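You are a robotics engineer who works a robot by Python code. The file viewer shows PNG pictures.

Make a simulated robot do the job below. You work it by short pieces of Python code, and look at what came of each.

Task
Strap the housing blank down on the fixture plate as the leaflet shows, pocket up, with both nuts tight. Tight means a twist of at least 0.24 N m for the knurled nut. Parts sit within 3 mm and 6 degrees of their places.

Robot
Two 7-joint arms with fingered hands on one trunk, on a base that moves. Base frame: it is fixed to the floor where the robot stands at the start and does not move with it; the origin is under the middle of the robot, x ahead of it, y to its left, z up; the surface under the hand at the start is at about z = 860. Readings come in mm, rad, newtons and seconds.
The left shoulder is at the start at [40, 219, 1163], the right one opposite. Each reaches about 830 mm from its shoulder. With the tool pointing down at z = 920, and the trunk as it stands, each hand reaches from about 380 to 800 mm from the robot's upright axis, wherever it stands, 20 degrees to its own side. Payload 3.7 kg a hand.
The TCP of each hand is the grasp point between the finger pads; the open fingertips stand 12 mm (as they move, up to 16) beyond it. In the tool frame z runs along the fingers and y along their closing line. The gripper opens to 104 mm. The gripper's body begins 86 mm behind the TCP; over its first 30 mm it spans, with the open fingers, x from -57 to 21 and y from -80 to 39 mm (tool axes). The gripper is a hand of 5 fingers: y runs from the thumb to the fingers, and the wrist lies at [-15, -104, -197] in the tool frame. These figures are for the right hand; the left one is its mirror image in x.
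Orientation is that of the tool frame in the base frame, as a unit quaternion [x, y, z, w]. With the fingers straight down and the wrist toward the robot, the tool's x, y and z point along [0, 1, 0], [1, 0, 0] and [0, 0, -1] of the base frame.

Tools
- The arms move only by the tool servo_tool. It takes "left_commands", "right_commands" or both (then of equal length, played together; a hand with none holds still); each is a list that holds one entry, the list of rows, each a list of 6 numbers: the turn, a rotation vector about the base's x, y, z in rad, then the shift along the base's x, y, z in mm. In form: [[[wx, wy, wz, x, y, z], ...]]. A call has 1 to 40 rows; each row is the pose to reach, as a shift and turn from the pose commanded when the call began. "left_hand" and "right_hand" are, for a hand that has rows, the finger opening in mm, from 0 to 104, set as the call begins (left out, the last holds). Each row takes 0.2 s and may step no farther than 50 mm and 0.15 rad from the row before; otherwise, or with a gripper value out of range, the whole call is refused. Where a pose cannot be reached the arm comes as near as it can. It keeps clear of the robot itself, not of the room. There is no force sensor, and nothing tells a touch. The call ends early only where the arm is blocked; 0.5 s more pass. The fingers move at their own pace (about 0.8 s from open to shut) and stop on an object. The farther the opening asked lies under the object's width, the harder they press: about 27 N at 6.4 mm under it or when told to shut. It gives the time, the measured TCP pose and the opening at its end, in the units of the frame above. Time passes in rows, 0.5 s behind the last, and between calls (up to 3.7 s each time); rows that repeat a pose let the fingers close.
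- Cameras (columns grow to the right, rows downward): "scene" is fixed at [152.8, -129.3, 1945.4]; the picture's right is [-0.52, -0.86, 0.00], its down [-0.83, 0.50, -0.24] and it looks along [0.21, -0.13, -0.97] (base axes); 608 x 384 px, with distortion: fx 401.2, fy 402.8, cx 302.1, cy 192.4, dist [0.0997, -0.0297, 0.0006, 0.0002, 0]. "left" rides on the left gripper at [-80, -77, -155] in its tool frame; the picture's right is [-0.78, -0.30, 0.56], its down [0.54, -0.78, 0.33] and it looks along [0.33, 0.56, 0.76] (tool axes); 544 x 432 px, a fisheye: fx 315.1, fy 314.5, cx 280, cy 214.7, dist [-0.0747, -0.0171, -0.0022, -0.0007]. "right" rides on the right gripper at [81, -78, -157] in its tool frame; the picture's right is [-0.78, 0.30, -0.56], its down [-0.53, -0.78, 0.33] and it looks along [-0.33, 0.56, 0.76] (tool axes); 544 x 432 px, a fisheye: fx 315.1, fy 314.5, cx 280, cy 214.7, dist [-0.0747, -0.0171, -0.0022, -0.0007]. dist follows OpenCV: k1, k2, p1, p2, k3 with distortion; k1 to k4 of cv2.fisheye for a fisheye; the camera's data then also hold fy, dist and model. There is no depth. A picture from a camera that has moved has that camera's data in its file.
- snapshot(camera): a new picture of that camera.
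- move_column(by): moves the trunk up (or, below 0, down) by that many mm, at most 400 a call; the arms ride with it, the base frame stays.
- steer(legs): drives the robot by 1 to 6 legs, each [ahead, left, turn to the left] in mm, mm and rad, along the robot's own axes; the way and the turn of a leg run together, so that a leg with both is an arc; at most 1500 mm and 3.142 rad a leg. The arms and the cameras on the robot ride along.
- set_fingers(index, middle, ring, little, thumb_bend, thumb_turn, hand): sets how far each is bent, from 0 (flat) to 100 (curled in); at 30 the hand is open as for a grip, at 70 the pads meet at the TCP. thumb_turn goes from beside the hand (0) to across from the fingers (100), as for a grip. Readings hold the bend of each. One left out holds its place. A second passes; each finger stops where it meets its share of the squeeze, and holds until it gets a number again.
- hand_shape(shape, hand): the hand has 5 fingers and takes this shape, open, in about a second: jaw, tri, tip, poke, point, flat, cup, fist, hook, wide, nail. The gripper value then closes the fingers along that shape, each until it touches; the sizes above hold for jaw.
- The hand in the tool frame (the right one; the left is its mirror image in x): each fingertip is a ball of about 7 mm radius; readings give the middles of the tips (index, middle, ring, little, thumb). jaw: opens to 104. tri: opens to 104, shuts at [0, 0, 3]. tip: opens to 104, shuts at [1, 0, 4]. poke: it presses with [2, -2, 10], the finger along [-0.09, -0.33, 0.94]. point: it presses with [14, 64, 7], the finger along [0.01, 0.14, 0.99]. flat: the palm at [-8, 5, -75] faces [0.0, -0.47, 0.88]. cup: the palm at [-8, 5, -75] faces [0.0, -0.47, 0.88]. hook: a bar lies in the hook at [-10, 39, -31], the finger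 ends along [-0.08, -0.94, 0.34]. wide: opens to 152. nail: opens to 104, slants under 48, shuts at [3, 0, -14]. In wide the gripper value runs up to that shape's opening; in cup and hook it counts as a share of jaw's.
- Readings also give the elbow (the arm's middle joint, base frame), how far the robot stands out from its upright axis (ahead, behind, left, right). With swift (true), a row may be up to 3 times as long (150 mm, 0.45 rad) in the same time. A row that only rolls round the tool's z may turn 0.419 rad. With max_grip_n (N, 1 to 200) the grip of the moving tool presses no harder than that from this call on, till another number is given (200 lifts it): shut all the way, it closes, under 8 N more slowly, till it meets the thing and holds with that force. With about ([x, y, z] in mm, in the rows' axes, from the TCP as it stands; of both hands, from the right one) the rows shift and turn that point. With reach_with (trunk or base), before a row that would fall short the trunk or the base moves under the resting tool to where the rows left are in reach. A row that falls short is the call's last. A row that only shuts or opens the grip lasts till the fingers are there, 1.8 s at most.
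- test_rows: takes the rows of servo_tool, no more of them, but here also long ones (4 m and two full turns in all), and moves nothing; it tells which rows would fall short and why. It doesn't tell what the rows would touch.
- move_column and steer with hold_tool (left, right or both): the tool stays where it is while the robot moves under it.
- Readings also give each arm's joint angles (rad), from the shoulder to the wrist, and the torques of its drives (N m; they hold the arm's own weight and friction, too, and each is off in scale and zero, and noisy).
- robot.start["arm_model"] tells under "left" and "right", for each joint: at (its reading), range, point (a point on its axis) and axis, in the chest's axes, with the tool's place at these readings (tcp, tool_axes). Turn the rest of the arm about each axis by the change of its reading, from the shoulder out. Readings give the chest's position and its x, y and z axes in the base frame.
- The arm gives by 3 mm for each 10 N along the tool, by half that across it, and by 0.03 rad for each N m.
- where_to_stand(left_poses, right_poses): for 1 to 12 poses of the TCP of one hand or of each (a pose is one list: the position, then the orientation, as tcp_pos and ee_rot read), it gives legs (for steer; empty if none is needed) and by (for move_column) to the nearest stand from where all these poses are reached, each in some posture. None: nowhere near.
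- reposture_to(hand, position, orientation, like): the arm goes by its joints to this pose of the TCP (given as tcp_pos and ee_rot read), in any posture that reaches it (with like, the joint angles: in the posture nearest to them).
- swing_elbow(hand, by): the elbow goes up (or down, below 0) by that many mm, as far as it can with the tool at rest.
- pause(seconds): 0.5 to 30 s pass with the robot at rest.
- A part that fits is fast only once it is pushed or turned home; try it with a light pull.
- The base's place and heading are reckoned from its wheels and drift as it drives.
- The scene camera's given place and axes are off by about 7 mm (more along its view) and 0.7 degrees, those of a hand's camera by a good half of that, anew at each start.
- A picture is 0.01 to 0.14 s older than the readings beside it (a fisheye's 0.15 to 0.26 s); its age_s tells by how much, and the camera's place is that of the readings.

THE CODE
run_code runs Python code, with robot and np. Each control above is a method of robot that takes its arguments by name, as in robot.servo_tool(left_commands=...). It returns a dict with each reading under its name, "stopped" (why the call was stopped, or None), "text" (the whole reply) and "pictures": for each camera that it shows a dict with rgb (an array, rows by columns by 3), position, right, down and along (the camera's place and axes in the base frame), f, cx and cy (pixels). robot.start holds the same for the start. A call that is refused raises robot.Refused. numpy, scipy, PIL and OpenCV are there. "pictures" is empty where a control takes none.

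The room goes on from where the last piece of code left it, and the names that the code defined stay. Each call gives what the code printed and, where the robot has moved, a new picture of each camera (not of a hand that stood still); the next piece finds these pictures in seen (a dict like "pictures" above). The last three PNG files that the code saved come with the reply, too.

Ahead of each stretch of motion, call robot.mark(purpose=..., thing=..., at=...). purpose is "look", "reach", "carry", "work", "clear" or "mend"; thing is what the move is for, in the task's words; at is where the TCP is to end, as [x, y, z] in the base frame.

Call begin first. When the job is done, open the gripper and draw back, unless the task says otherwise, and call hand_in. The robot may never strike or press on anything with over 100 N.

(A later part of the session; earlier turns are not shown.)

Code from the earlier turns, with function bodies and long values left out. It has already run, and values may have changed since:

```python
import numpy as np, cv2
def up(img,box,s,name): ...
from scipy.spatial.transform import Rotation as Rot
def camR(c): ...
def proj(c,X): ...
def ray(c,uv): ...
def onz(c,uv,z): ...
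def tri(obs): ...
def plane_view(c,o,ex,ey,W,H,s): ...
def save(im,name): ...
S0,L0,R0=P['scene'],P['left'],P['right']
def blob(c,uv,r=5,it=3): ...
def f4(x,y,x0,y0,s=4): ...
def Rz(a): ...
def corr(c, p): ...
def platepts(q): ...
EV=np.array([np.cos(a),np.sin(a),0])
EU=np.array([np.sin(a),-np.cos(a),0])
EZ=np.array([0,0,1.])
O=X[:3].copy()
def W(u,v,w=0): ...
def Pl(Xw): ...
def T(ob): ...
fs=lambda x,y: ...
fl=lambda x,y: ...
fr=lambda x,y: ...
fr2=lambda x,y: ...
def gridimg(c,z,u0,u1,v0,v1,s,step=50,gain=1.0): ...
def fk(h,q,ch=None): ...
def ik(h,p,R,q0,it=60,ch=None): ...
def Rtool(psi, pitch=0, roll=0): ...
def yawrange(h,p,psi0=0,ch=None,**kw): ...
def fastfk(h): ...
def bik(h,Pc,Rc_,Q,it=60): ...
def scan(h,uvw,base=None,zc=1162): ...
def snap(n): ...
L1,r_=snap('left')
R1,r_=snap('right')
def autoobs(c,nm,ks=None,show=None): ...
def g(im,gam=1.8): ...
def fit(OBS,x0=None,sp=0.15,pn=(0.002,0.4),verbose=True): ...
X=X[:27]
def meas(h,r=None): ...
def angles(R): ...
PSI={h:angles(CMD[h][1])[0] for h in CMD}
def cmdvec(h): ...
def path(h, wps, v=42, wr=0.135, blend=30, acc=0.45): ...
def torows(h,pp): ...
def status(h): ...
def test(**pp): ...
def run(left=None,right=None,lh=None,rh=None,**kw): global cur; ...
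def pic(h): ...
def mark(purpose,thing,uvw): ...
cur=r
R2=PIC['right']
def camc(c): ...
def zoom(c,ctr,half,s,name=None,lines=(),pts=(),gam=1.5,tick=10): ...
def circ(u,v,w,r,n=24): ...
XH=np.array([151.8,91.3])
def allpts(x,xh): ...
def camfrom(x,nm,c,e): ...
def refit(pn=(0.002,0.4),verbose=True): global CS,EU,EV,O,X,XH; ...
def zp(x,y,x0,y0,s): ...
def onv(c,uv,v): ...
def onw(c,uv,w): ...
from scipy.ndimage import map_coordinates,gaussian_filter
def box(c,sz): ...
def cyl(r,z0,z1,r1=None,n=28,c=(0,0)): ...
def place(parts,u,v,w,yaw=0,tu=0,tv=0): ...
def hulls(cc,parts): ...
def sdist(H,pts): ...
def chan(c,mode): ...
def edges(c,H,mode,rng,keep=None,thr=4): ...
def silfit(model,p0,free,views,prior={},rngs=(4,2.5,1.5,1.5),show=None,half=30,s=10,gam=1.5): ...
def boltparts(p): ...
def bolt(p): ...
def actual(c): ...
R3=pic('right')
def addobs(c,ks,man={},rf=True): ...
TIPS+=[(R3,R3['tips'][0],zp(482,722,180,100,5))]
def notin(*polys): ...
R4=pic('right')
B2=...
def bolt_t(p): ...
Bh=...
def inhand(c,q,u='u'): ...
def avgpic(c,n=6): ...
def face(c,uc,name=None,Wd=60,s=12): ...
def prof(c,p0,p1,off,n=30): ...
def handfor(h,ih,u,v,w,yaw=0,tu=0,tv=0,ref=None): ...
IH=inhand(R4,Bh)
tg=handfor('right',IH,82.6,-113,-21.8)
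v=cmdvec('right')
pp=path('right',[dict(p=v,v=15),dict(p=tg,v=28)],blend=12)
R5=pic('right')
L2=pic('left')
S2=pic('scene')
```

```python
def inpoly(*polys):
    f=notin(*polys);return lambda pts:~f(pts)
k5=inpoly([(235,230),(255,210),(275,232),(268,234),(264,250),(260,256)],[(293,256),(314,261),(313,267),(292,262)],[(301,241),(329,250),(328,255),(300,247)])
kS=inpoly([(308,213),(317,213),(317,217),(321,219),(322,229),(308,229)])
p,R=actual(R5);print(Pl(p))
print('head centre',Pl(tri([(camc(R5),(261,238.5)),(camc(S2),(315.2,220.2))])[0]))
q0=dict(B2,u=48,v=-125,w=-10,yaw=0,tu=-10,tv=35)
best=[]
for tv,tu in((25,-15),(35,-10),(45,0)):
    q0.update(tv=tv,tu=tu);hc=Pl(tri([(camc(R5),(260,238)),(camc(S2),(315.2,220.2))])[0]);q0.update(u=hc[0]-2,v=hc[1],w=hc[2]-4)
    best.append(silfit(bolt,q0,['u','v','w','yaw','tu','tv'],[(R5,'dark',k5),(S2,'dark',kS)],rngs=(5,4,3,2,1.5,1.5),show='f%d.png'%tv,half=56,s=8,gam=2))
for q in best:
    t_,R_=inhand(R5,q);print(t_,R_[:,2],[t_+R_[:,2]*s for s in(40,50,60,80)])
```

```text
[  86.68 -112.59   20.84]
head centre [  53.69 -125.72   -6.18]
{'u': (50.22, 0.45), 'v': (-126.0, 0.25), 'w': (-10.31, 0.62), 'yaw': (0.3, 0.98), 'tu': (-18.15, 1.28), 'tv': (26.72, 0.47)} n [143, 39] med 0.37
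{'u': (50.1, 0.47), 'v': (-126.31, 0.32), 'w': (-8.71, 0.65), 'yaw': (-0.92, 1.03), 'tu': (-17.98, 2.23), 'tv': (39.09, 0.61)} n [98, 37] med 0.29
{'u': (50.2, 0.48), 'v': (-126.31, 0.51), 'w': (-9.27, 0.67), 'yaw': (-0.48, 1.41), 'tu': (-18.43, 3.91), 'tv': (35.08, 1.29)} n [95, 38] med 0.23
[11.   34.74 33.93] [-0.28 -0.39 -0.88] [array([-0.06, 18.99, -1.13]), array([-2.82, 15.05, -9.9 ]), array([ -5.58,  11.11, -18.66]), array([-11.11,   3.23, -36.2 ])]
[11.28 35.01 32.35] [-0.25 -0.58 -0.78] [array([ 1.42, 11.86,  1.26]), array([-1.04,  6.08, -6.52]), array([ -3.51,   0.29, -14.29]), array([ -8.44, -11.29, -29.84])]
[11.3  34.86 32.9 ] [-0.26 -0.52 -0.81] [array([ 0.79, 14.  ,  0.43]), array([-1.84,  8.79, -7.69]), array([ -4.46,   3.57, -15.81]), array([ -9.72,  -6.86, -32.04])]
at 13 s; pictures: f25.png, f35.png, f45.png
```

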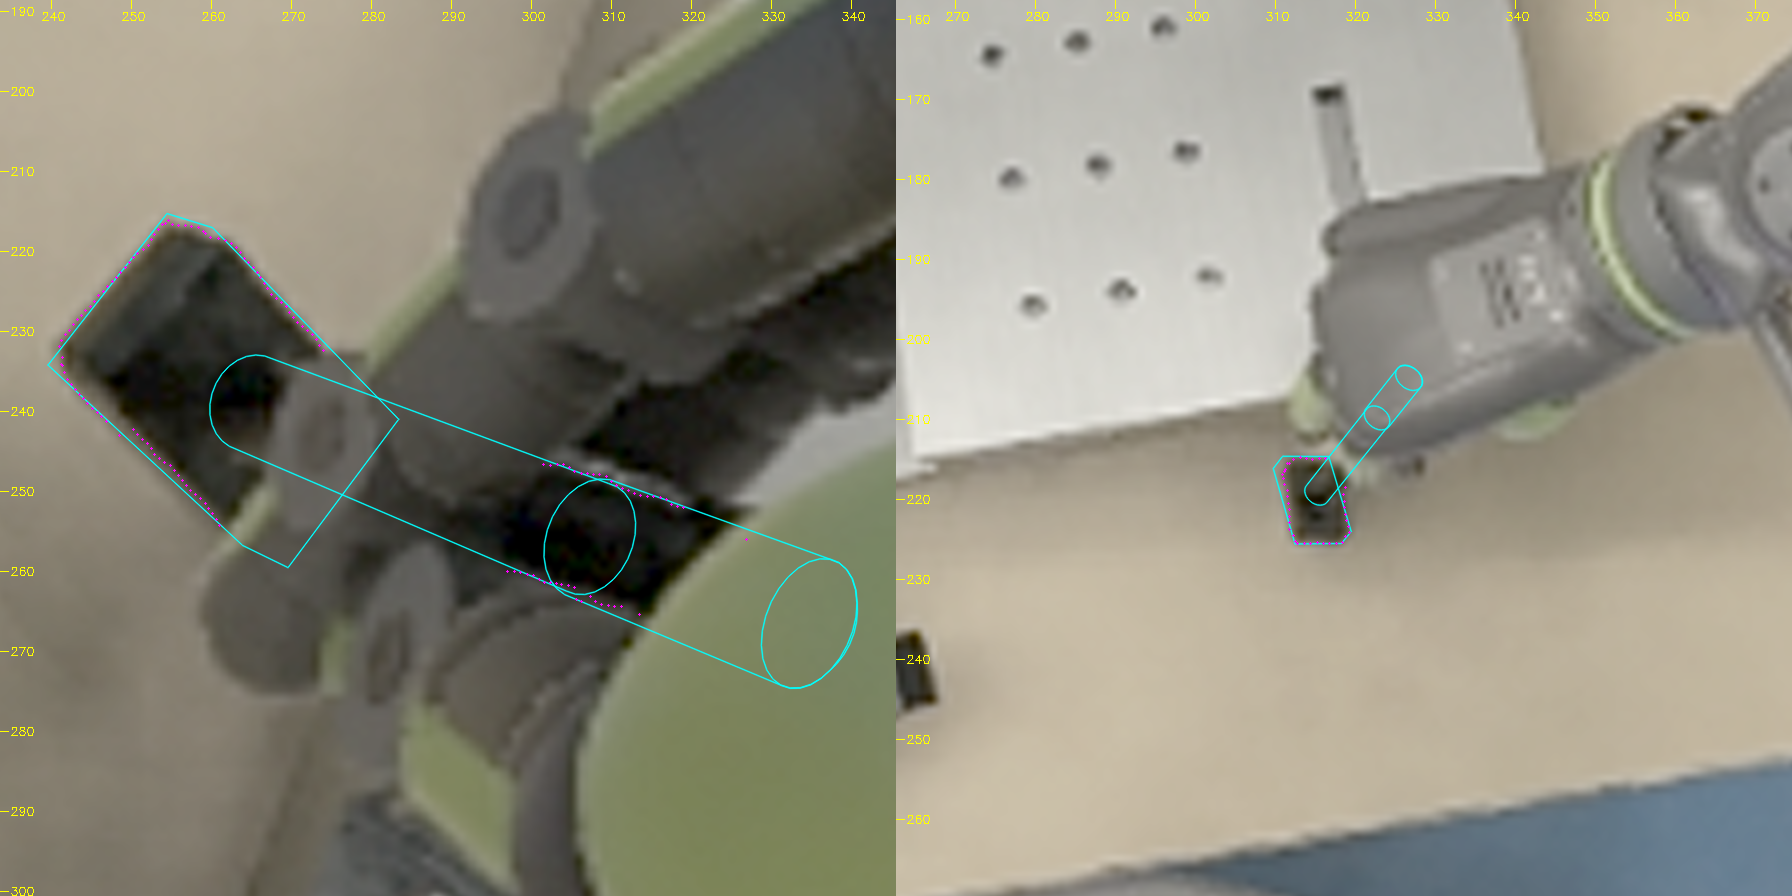

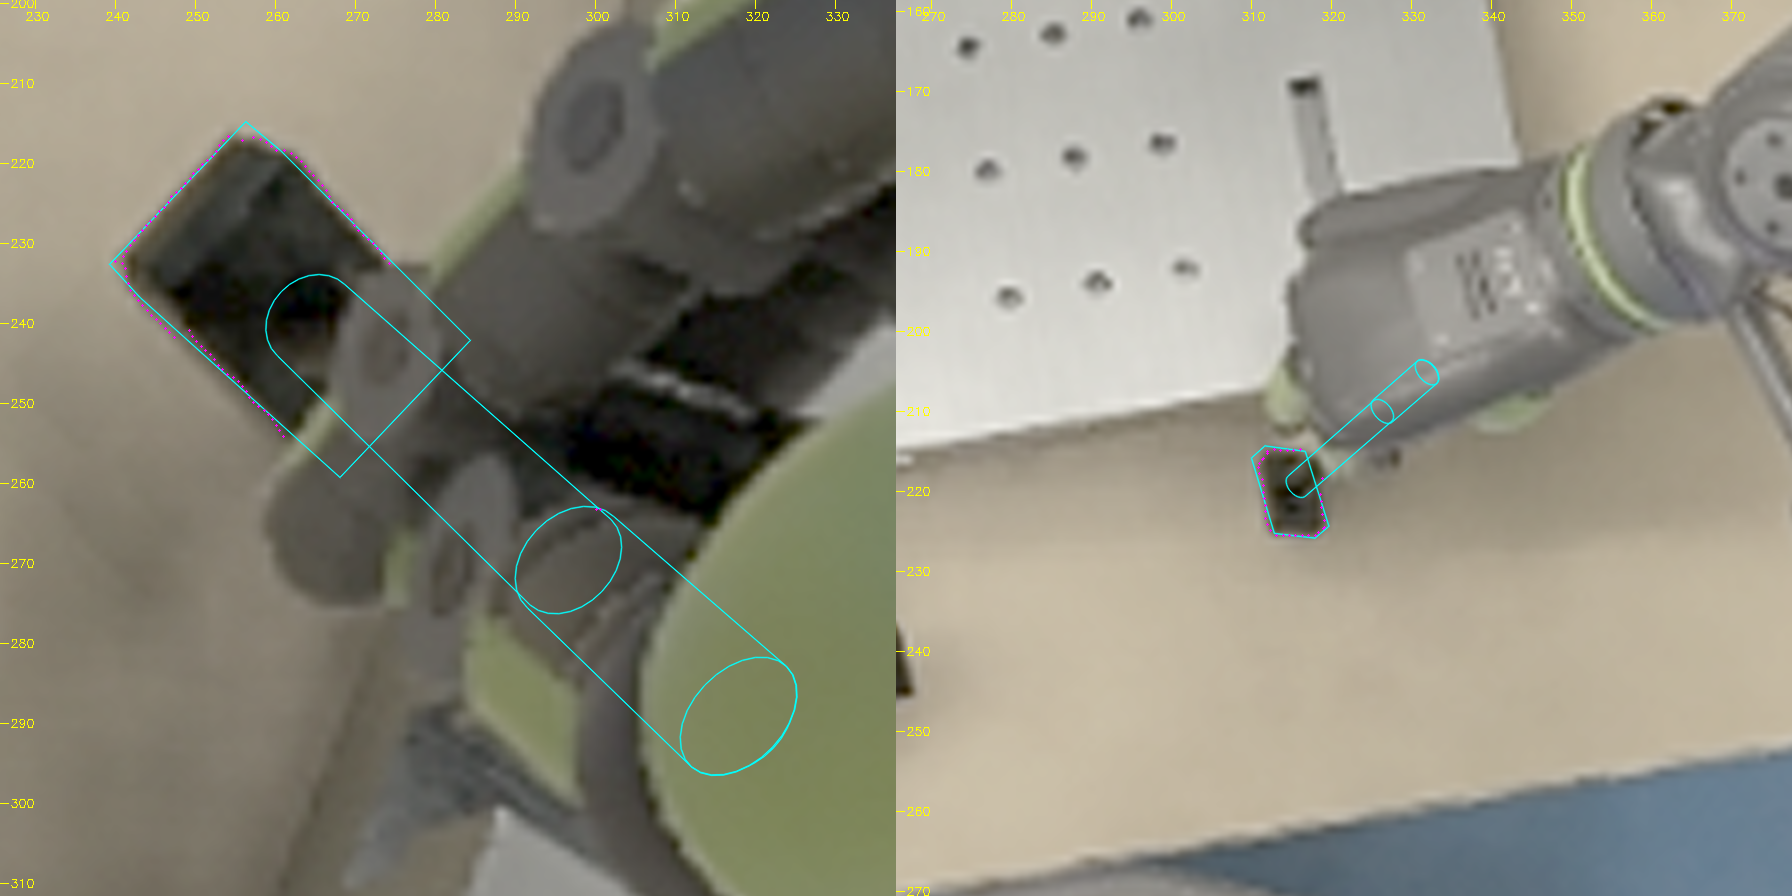

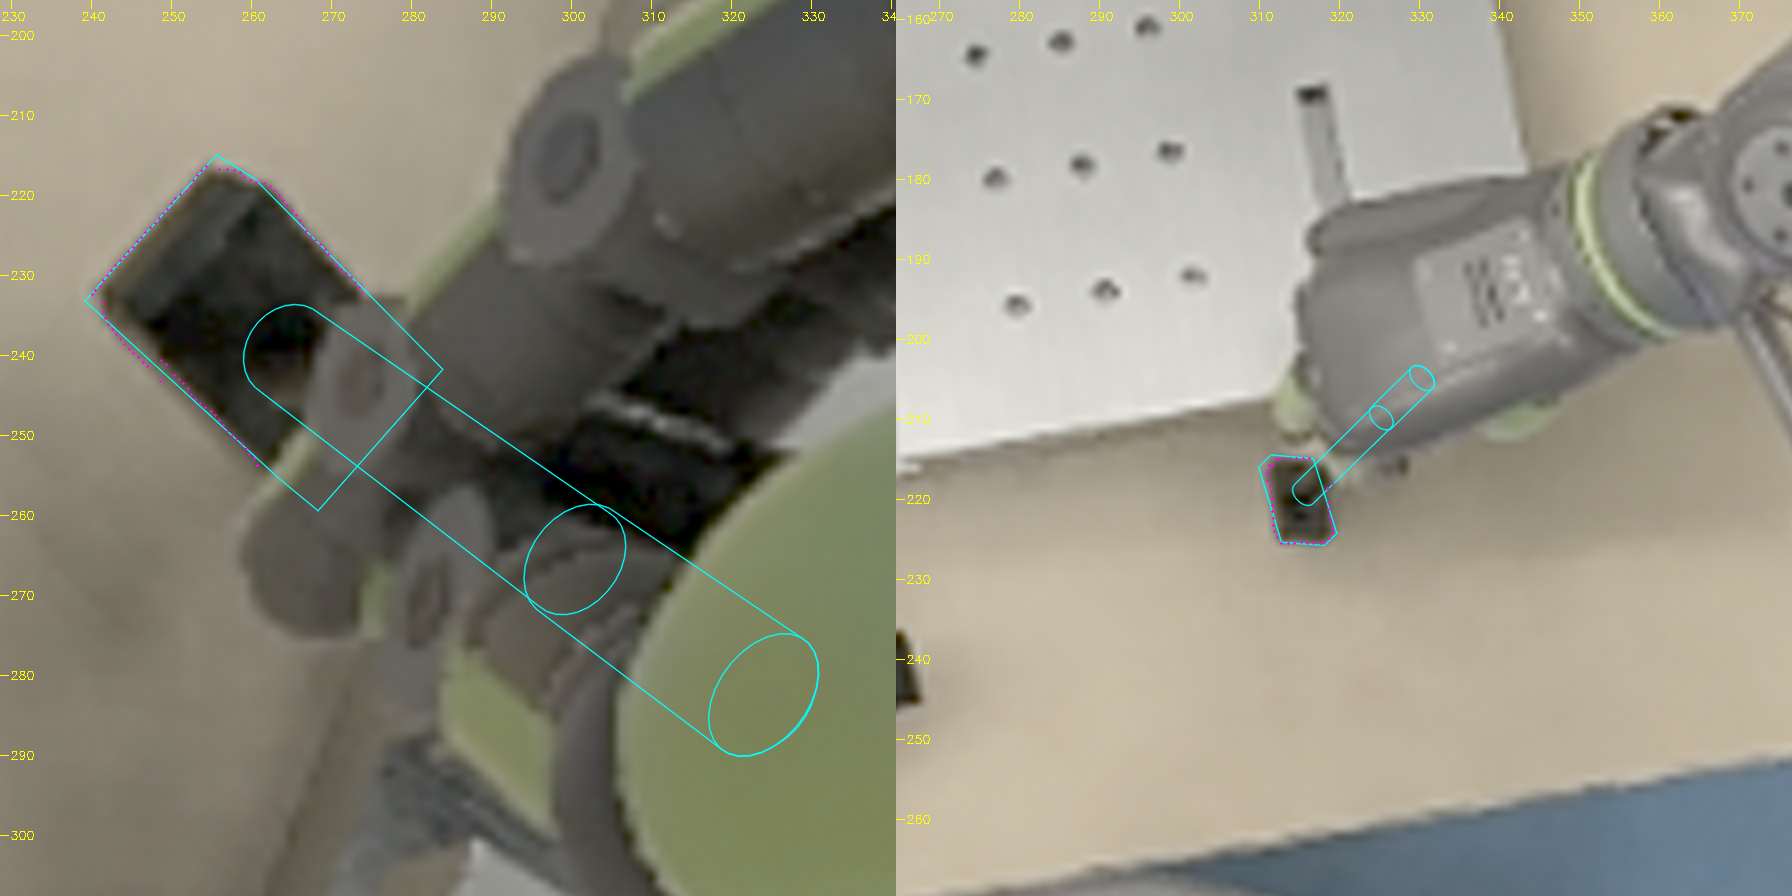

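```python
def boltparts(p):
    hw,hl,hh=p['hw']/2,p['hl']/2,p['hh'];ch=p.get('ch',1.0)
    hd=np.array([[a*(hw-dx),b*(hl-dy),z] for a in(-1,1) for b in(-1,1) for dx,dy,z in((ch,ch,0),(0,ch,ch),(ch,0,ch),(0,ch,hh-ch),(ch,0,hh-ch),(ch,ch,hh))])
    return [hd,cyl(p['rs'],p['hh'],p['H']-p['tl']),cyl(p['rt'],p['H']-p['tl'],p['H']-1.5),cyl(p['rt'],p['H']-1.5,p['H'],p['rt']-1.2)]
k3=notin([(255,290),(290,287),(290,320),(255,320)],[(285,250),(315,250),(315,261),(285,272)],[(315,272),(330,260),(340,290)])
B2['ch']=1.0
B2=silfit(bolt,B2,['u','v','w','yaw','hw','hl','hh','rs','rt','H','ch'],[(R3,'dark',k3),(R2,'dark'),(R1,'dark')],prior=dict(hh=3,w=3,ch=1),show='a.png',half=52,s=6)
q0=dict(B2);q0.update({k:best[0][k] for k in('u','v','w','yaw','tu','tv')})
k5=inpoly([(235,230),(255,210),(275,232),(268,234),(264,250),(260,256)],[(296,257),(312,261),(311,266),(295,262)],[(301,241),(329,250),(328,255),(300,247)])
Bh=silfit(bolt,q0,['u','v','w','yaw','tu','tv'],[(R5,'dark',k5),(S2,'dark',kS)],rngs=(2,1.5,1.2,1.2),show='b.png',half=56,s=8,gam=2)
IH=inhand(R5,Bh);print(IH)
def opath(h,ih,q0,qs,**kw):
    # path through object poses (u,v,w,yaw,tu,tv)
    wps=[];a=np.array(q0,float);ref=PSI[h]
    for q in qs:
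        q=np.array(q,float)
        for t in(0.34,0.67,1):
            wps.append(handfor(h,ih,*(a+(q-a)*t),ref=ref));ref=wps[-1][3]
        a=q
    return path(h,wps,**kw)
qh=[Bh[k] for k in('u','v','w','yaw','tu','tv')]
for uu in(82.6,-82.6):
    pp=opath('right',IH,qh,[(uu,-113,-21.8,0,0,0),(uu,0,-21.8,0,0,0)],v=25,wr=0.1,blend=3);print(pp[-1]);test(right=pp)
```

```text
{'u': (158.12, 0.06), 'v': (-176.05, 0.11), 'w': (-36.13, 0.38), 'yaw': (-24.01, 0.42), 'hw': (18.16, 0.22), 'hl': (29.64, 0.2), 'hh': (9.98, 0.57), 'rs': (4.4, 0.07), 'rt': (4.76, 0.05), 'H': (80.69, 0.35), 'ch': (1.7, 0.22)} n [214, 213, 85] med 0.19
{'u': (50.1, 0.42), 'v': (-126.51, 0.23), 'w': (-10.49, 0.6), 'yaw': (0.08, 0.9), 'tu': (-16.98, 0.93), 'tv': (27.34, 0.37)} n [129, 37] med 0.29
(array([11.5 , 34.88, 34.13]), array([[ 0.14, -0.96, -0.26],
       [-0.91, -0.03, -0.4 ],
       [ 0.38,  0.29, -0.88]]))
[ 99.99   1.97  25.18  98.35  24.62 -14.87]
every row is in reach
right fingertips at the last pose, as now bent (base frame): [[390.0, -348.0, 912.0], [406.0, -353.0, 919.0], [411.0, -330.0, 983.0], [421.0, -331.0, 992.0], [397.0, -344.0, 915.0]]
[-65.21   1.97  25.18  98.35  24.62 -14.87]
right hand would fall short: row 5, 6, 7, 8, 9, 10, 11, 12, 13 (row 5: joint 1, 2 at its end (1 is at the shoulder); short by 5.0 mm and 0.017 rad; another posture of the arm reaches the last pose; with reach_with the robot looks for a place from which the rows are in reach)
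right fingertips at the last pose, as now bent (base frame): [[449.0, -194.0, 912.0], [465.0, -198.0, 919.0], [469.0, -176.0, 983.0], [480.0, -176.0, 992.0], [456.0, -190.0, 915.0]]
at 13 s; pictures: scene, a.png, b.png
```

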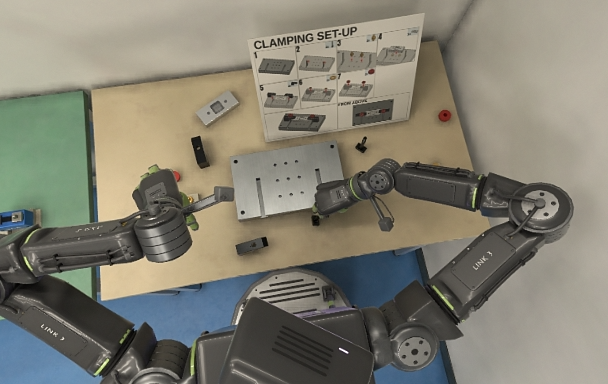

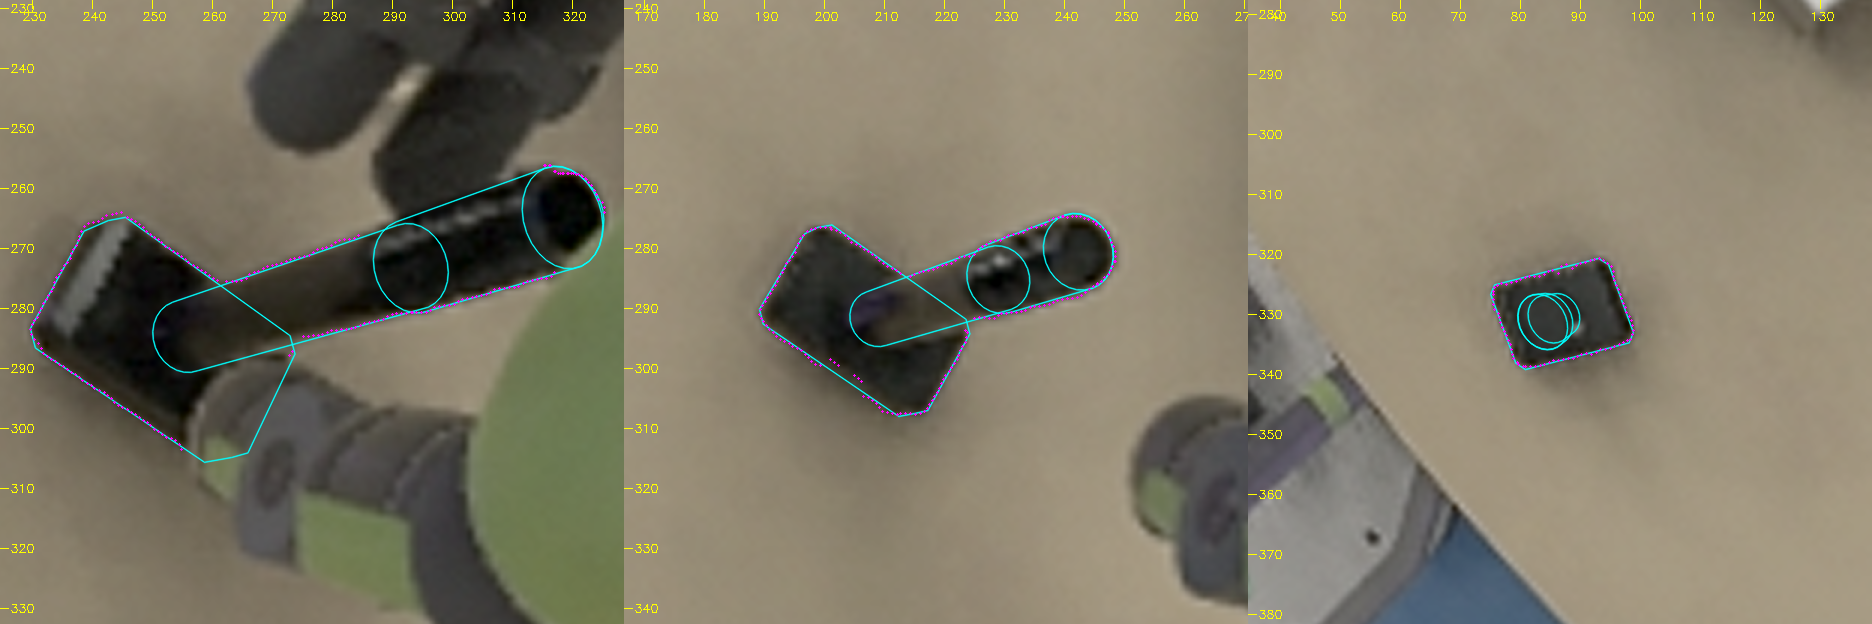

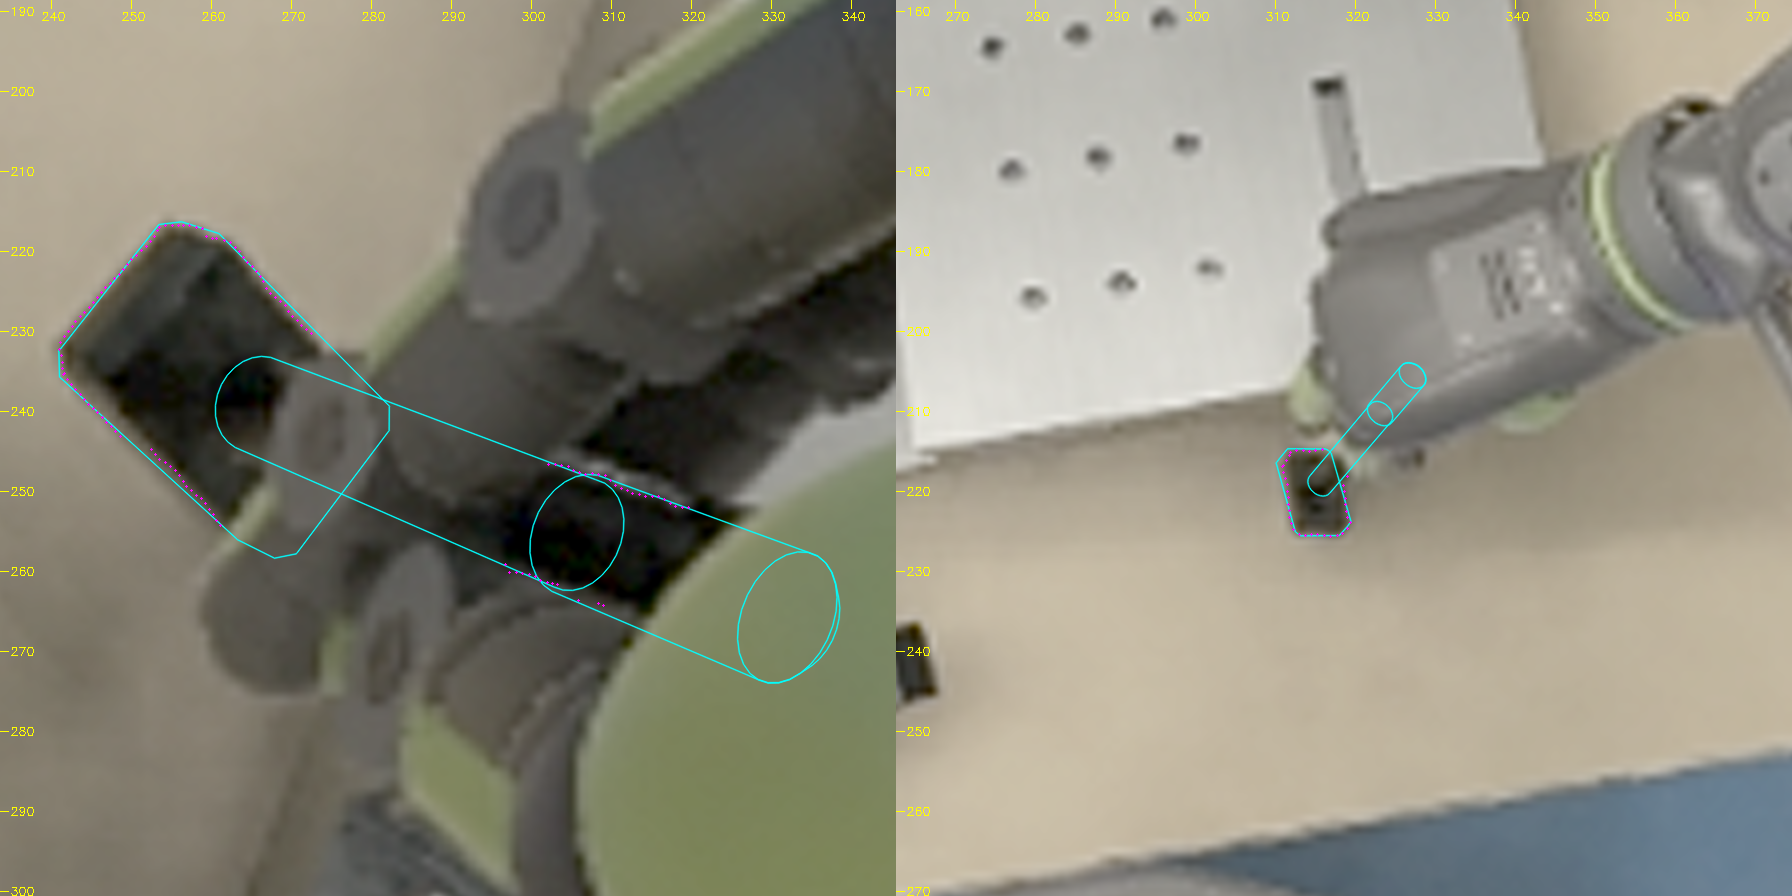

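```python
pp=opath('right',IH,qh,[(82.6,-115,-22.8,0,0,0)],v=18,wr=0.08,blend=3)
mark('mend','T-bolt',pp[-1])
run(right=pp);print(cur['right_fingertips'])
R6=pic('right');avgpic(R6,4);S3=pic('scene');avgpic(S3,4)
def objat(c,ih):
    p,R=actual(c);t=Pl(p+R@ih[0]);Ro=np.c_[EU,EV,EZ].T@R@ih[1];ax=Ro[:,2];k=np.cross([0,0,1],ax);k=k/max(np.linalg.norm(k),1e-9)*np.arccos(np.clip(ax[2],-1,1))
    Ry=Rot.from_rotvec(k).as_matrix().T@Ro
    return dict(u=t[0],v=t[1],w=t[2],yaw=np.degrees(np.arctan2(Ry[1,0],Ry[0,0])),tu=np.degrees(k[0]),tv=np.degrees(k[1]))
def outline(c,parts,ctr,half,s,name,gam=2,**kw):
    im=zoom(c,ctr,half,s,gam=gam,**kw);cc=camc(c)
    if np.size(ctr)==3: ctr=proj(cc,W(*ctr))
    o=np.round(ctr)-np.array(half)
    for h in hulls(cc,parts):cv2.polylines(im,[np.round(((h[0]-o+.5)*s-.5)*16).astype(np.int32)],True,(0,255,255),1,cv2.LINE_AA,4)
    if name:save(im,name);print(name,o,s)
    return im
def mouth(u0): return [(u0+a,-90,b) for a,b in((-5.6,0),(-5.6,-13.7),(-9.7,-13.7),(-9.7,-22.7),(9.7,-22.7),(9.7,-13.7),(5.6,-13.7),(5.6,0))]
q=dict(B2,**objat(R6,IH));print(objat(R6,IH))
outline(R6,bolt(q),(290,240),75,7,'a.png',lines=[mouth(82.6)],pts=[Pl(p) for p in allpts(X,XH).values()])
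```

```text
t 14.9 rows 10 stopped None
["right joints allow a turn about the tool's z of: [0.175, -0.873]"]
right at [ 100.14 -113.72   24.65] [ 98.45  24.64 -14.89] err [ 0.15 -0.69  0.47] [ 0.02 -0.02  0.1 ] gap 0.1 elbow [ 327. -205.  445.] q [-0.812, 2.545, 0.574, 2.416, 1.319, -0.555, -0.016]
[[7.8, 2.2, 2.6], [-11.1, 0.5, 0.4], [-24.8, -5.1, -64.7], [-36.9, -6.0, -70.8], [1.3, 6.2, -1.4]]
{'u': np.float64(82.76393876273488), 'v': np.float64(-115.70411312578146), 'w': np.float64(-22.334070111392407), 'yaw': np.float64(0.09924525678981375), 'tu': np.float64(0.024000778911410645), 'tv': np.float64(-0.017924141101405715)}
a.png [215 165] 7
at 15 s; pictures: scene, right, a.png
```

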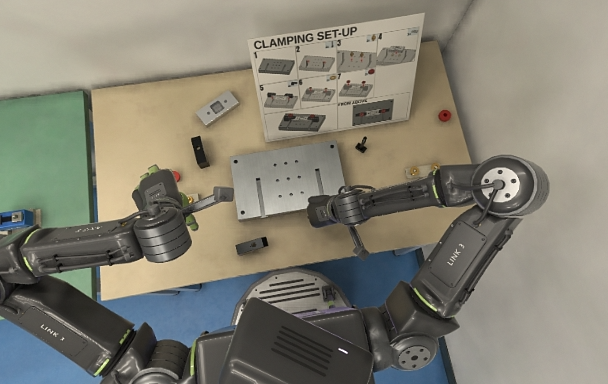

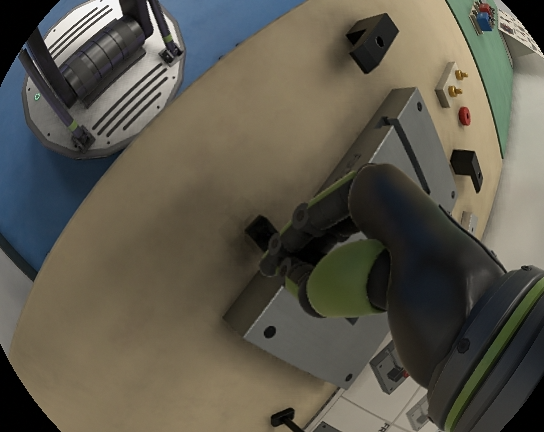

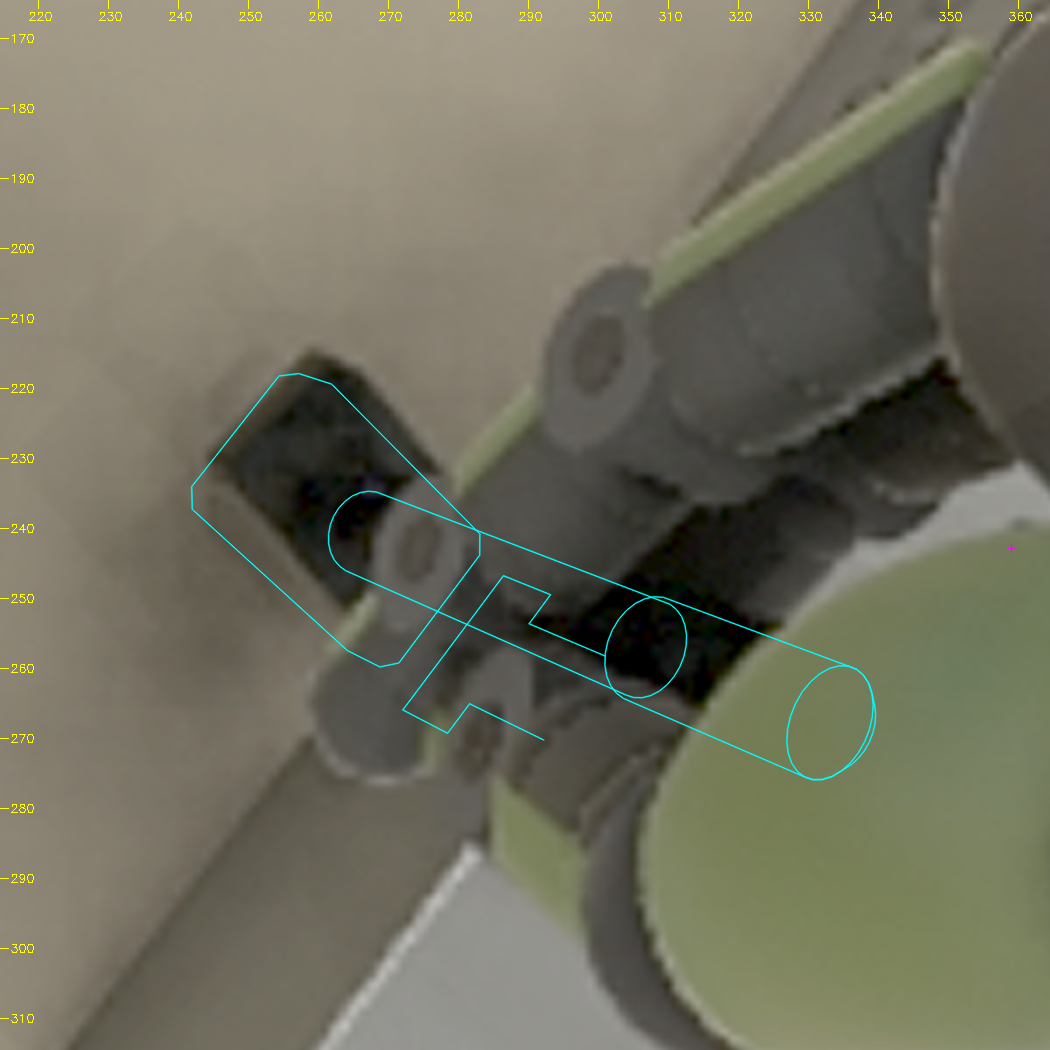

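```python
addobs(R6,['FL','FR','BR','BL'],dict(nL=blob(R6,(467.5,115.5),2),sBh=blob(R6,(380.5,42),4)))
zoom(R6,(285,248),52,11,'a.png',gam=2.6)
zoom(S3,(322,215),24,20,'b.png',gam=2.2,pts=[(82.6,-130,-18)])
```

```text
plate [ 431.9  -256.37  892.46   -0.36   30.08   45.08  135.55   72.33    0.12] -20.74 [149.3   89.33] sd [0.91 0.63 0.94 0.   0.1 ] drift [-0.92  0.76] 0.11
scene [-0.08 -0.23  0.63] [ 0.62  0.43 -5.6 ] sd [0.18 0.18 0.17] [3.36 3.43 2.75]
left [ 0.2  -0.66 -0.  ] [ 3.53  2.34 -8.97] sd [0.18 0.22 0.17] [1.62 1.6  1.51]
right [-0.1   0.45 -0.3 ] [-1.41 -2.09 -1.25] sd [0.11 0.08 0.12] [0.46 0.51 0.87]
cost 72.1 last noise [0.1  0.1  0.06] [ 0.09 -0.05 -1.08] {'BL': [0.7, -0.1], 'BR': [-0.5, -0.6], 'FL': [-0.3, 0.3], 'FR': [0.1, 0.1], 'nL': [0.1, 0.1], 'sBh': [-0.3, -0.6]}
a.png x0,y0,s 233 196 11
b.png x0,y0,s 298 191 20
at 15 s; pictures: a.png, b.png
```

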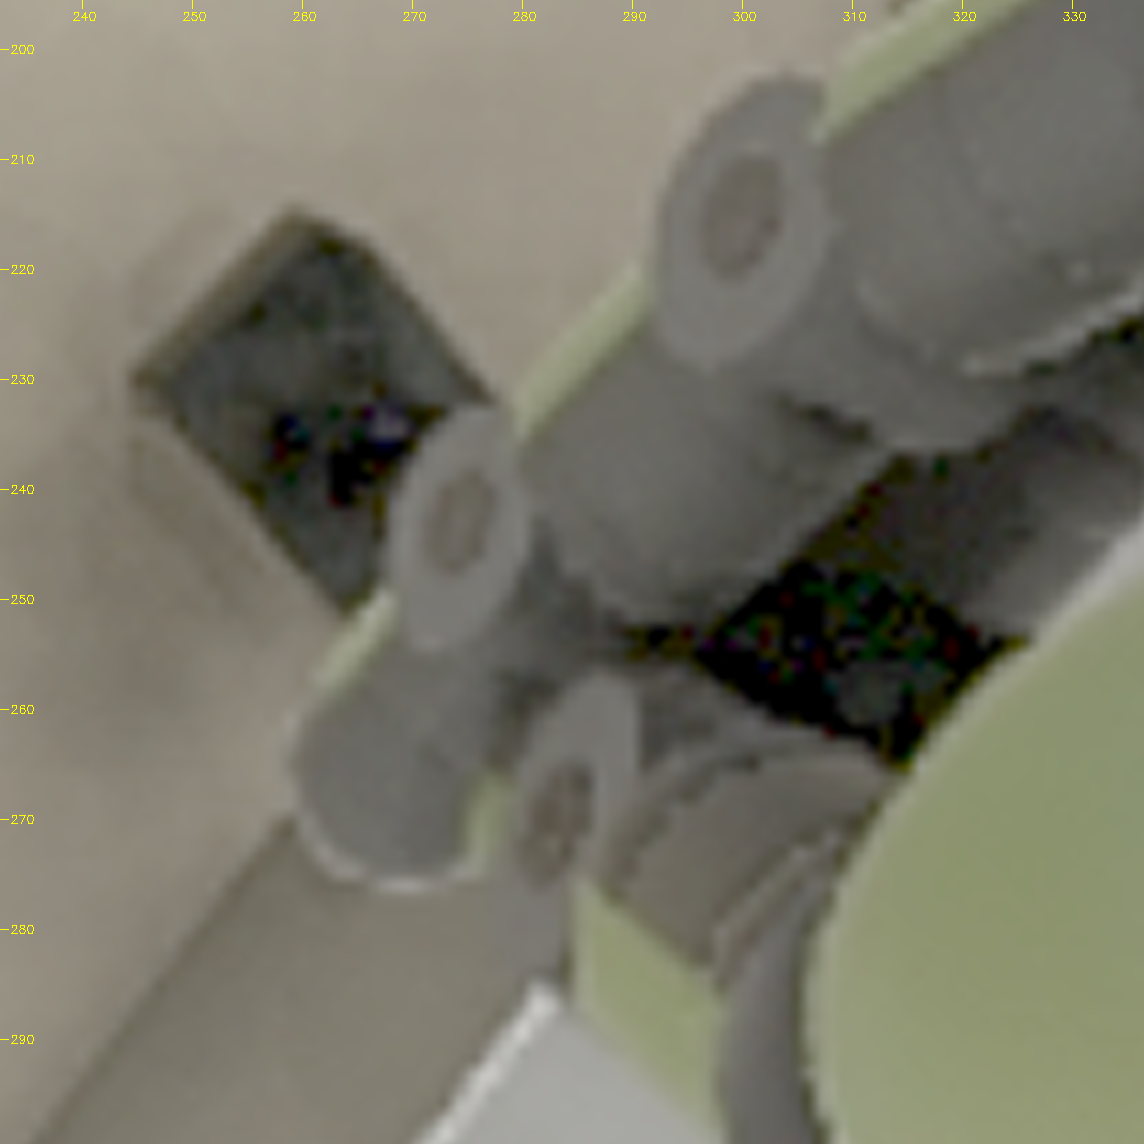

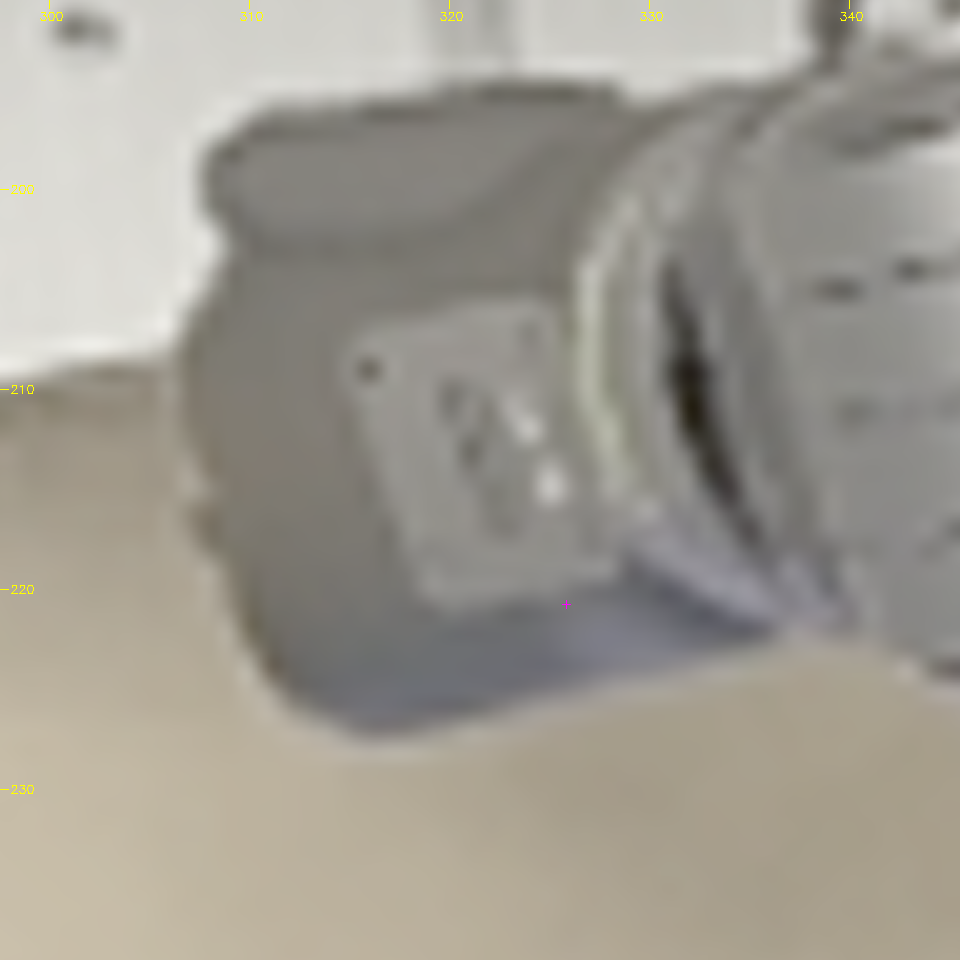

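```python
pp=path('left',[(-100,-75,48,-80)])
test(left=pp)
mark('look','T-bolt at the slot',pp[-1])
run(left=pp,lh=30)
L3=pic('left');avgpic(L3,4);R7=pic('right');avgpic(R7,4)
outline(L3,bolt(q),(82,-105,0),60,9,'a.png',lines=[mouth(82.6)],pts=[Pl(p) for p in allpts(X,XH).values()])
zoom(L3,(272,216),(272,216),2,'b.png',pts=[Pl(p) for p in allpts(X,XH).values()],tick=50)
```

```text
every row is in reach
left fingertips at the last pose, as now bent (base frame): [[381.0, -191.0, 938.0], [398.0, -195.0, 937.0], [414.0, -200.0, 941.0], [430.0, -199.0, 960.0], [409.0, -77.0, 939.0]]
t 19.1 rows 16 stopped None
["left joints allow a turn about the tool's z of: [3.142, -2.618]"]
left at [-101.66  -76.78   50.64] [-79.81   0.23  -0.02] err [-1.66 -1.78  2.64] [-0.06  0.22  0.19] gap 29.1 elbow [-488. -164.  249.] q [1.461, 0.78, -1.536, 2.128, 1.508, -0.934, -0.047]
a.png [237.  38.] 9
b.png x0,y0,s 0 0 2
at 19 s; pictures: scene, left, a.png, b.png
```

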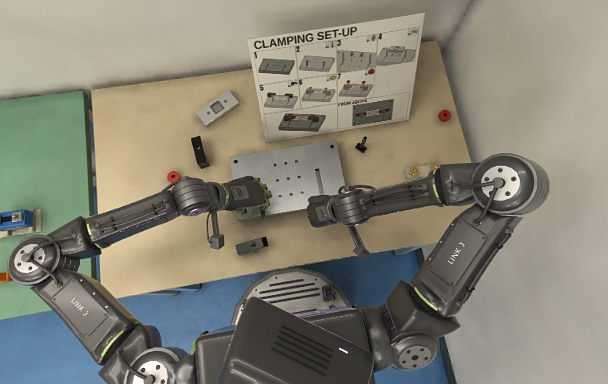

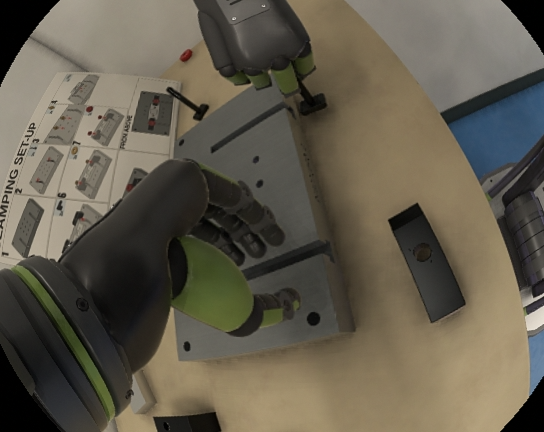

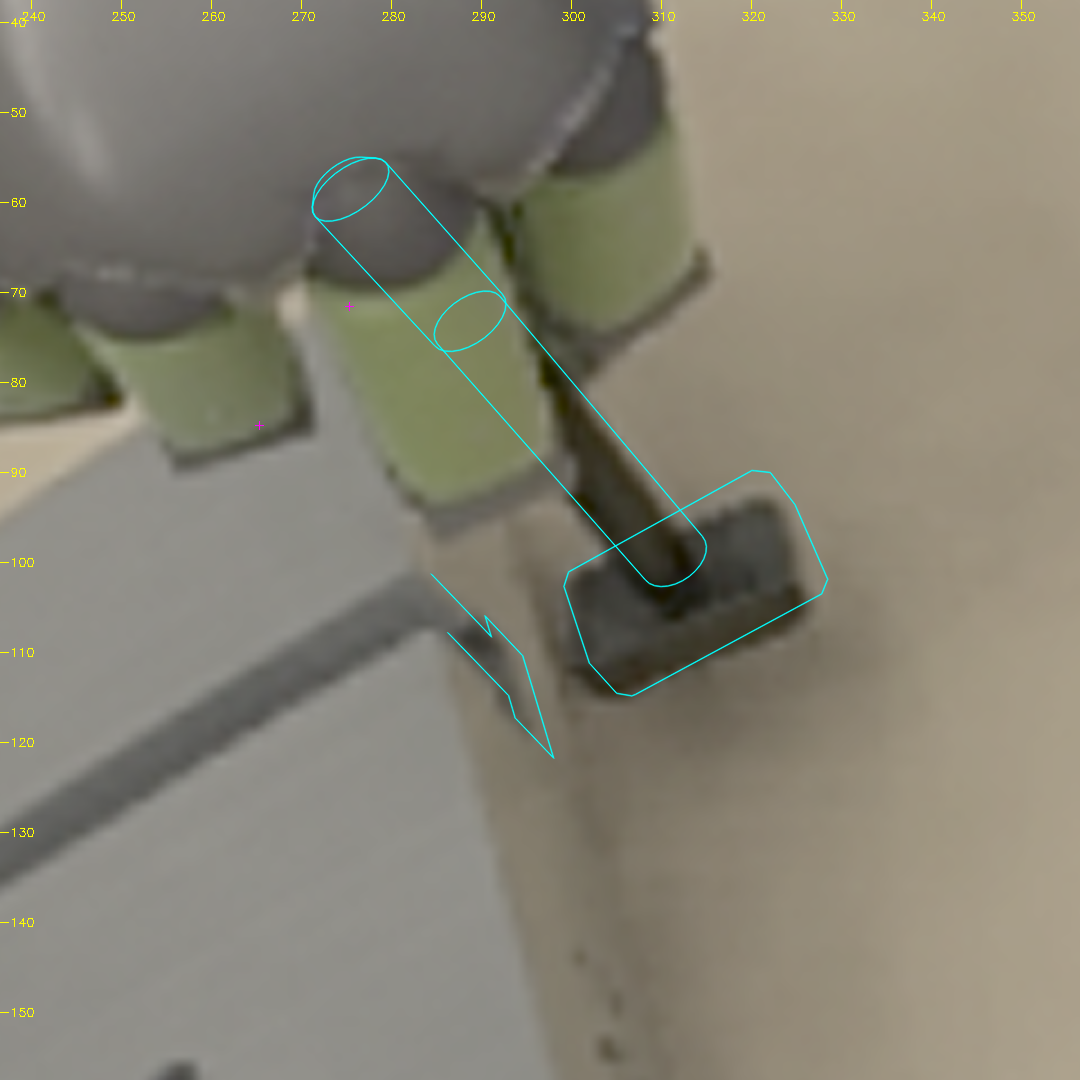

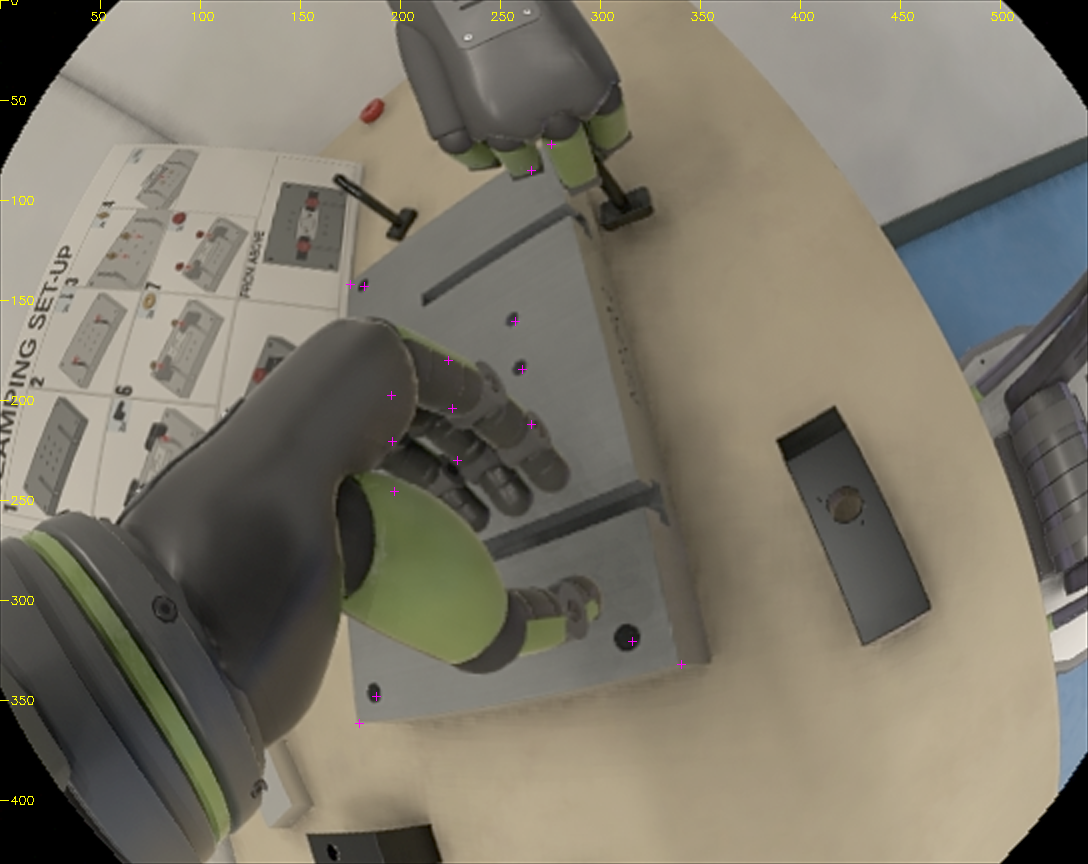

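```python
c2,_=snap('left');print(c2['position'],L3['position'],R7['position'],R6['position'])
TIPS+=[]
addobs(L3,['FL','BL','BR','fr','fc'],dict(sBh=(422.2,252.3),cFL=(337.8,333.0)))
zoom(L3,(290,270),(70,75),7,'b.png',gam=2,pts=[Pl(L3['tcp']+L3['Rt']@p) for p in L3['tips']]+[Pl(p) for p in allpts(X,XH).values()],lines=[mouth(-82.6)])
print(blob(R6,(270,331.5),8),blob(R7,(270,331.5),8))
kL=notin([(270,40),(320,40),(320,72),(303,82),(299,82),(300,92),(285,99),(270,90)])
k6=inpoly([(238,230),(258,208),(280,231),(268,233),(265,249),(260,255)],[(295,253),(313,260),(312,266),(294,259)])
q=dict(B2,**objat(R6,IH));q.update(hh=8,ch=1.0,hw=17.7,hl=29.3,H=80);q['w']+=1;q['u']-=2;q['v']+=2
Bh=silfit(bolt,q,['u','v','w','yaw','tu','tv'],[(R6,'dark',k6),(L3,'dark',kL)],rngs=(5,4,3,2,1.5,1.2),show='a.png',half=50,s=9,gam=2)
```

```text
[ 333.6  -44.8 1097.7] [ 333.6  -44.8 1097.7] [ 166.6 -287.9 1065.8] [ 166.5 -287.5 1065.7]
plate [ 431.01 -256.95  893.05   -0.36   29.98   44.96  135.06   72.11    0.18] -20.74 [149.23  88.94] sd [0.51 0.44 0.75 0.   0.07] drift [-0.7   1.03] 0.08
scene [-0.06 -0.27  0.65] [ 0.58  0.24 -3.07] sd [0.18 0.18 0.14] [3.34 3.4  2.18]
left [ 0.38 -0.74 -0.08] [ 4.51  1.1  -9.06] sd [0.13 0.12 0.1 ] [0.8  0.88 0.79]
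right [-0.07  0.43 -0.29] [-1.53 -1.94 -1.22] sd [0.09 0.07 0.09] [0.45 0.49 0.75]
cost 94.7 last noise [ 0.14 -0.    0.03] [-0.09  0.12 -0.  ] {'fc': [-0.2, 0.0], 'fr': [-0.2, 0.0], 'BL': [-0.2, 0.1], 'BR': [1.4, -0.1], 'FL': [0.3, 0.1], 'sBh': [-0.3, -0.2], 'cFL': [0.0, -2.0]}
b.png x0,y0,s 220 195 7
[269.46 331.66] [269.26 331.6 ]
{'u': (79.23, 0.11), 'v': (-114.76, 0.14), 'w': (-23.16, 0.14), 'yaw': (-4.16, 0.69), 'tu': (2.79, 0.41), 'tv': (2.29, 0.2)} n [121, 115] med 0.3
at 19 s; pictures: b.png, a.png
```

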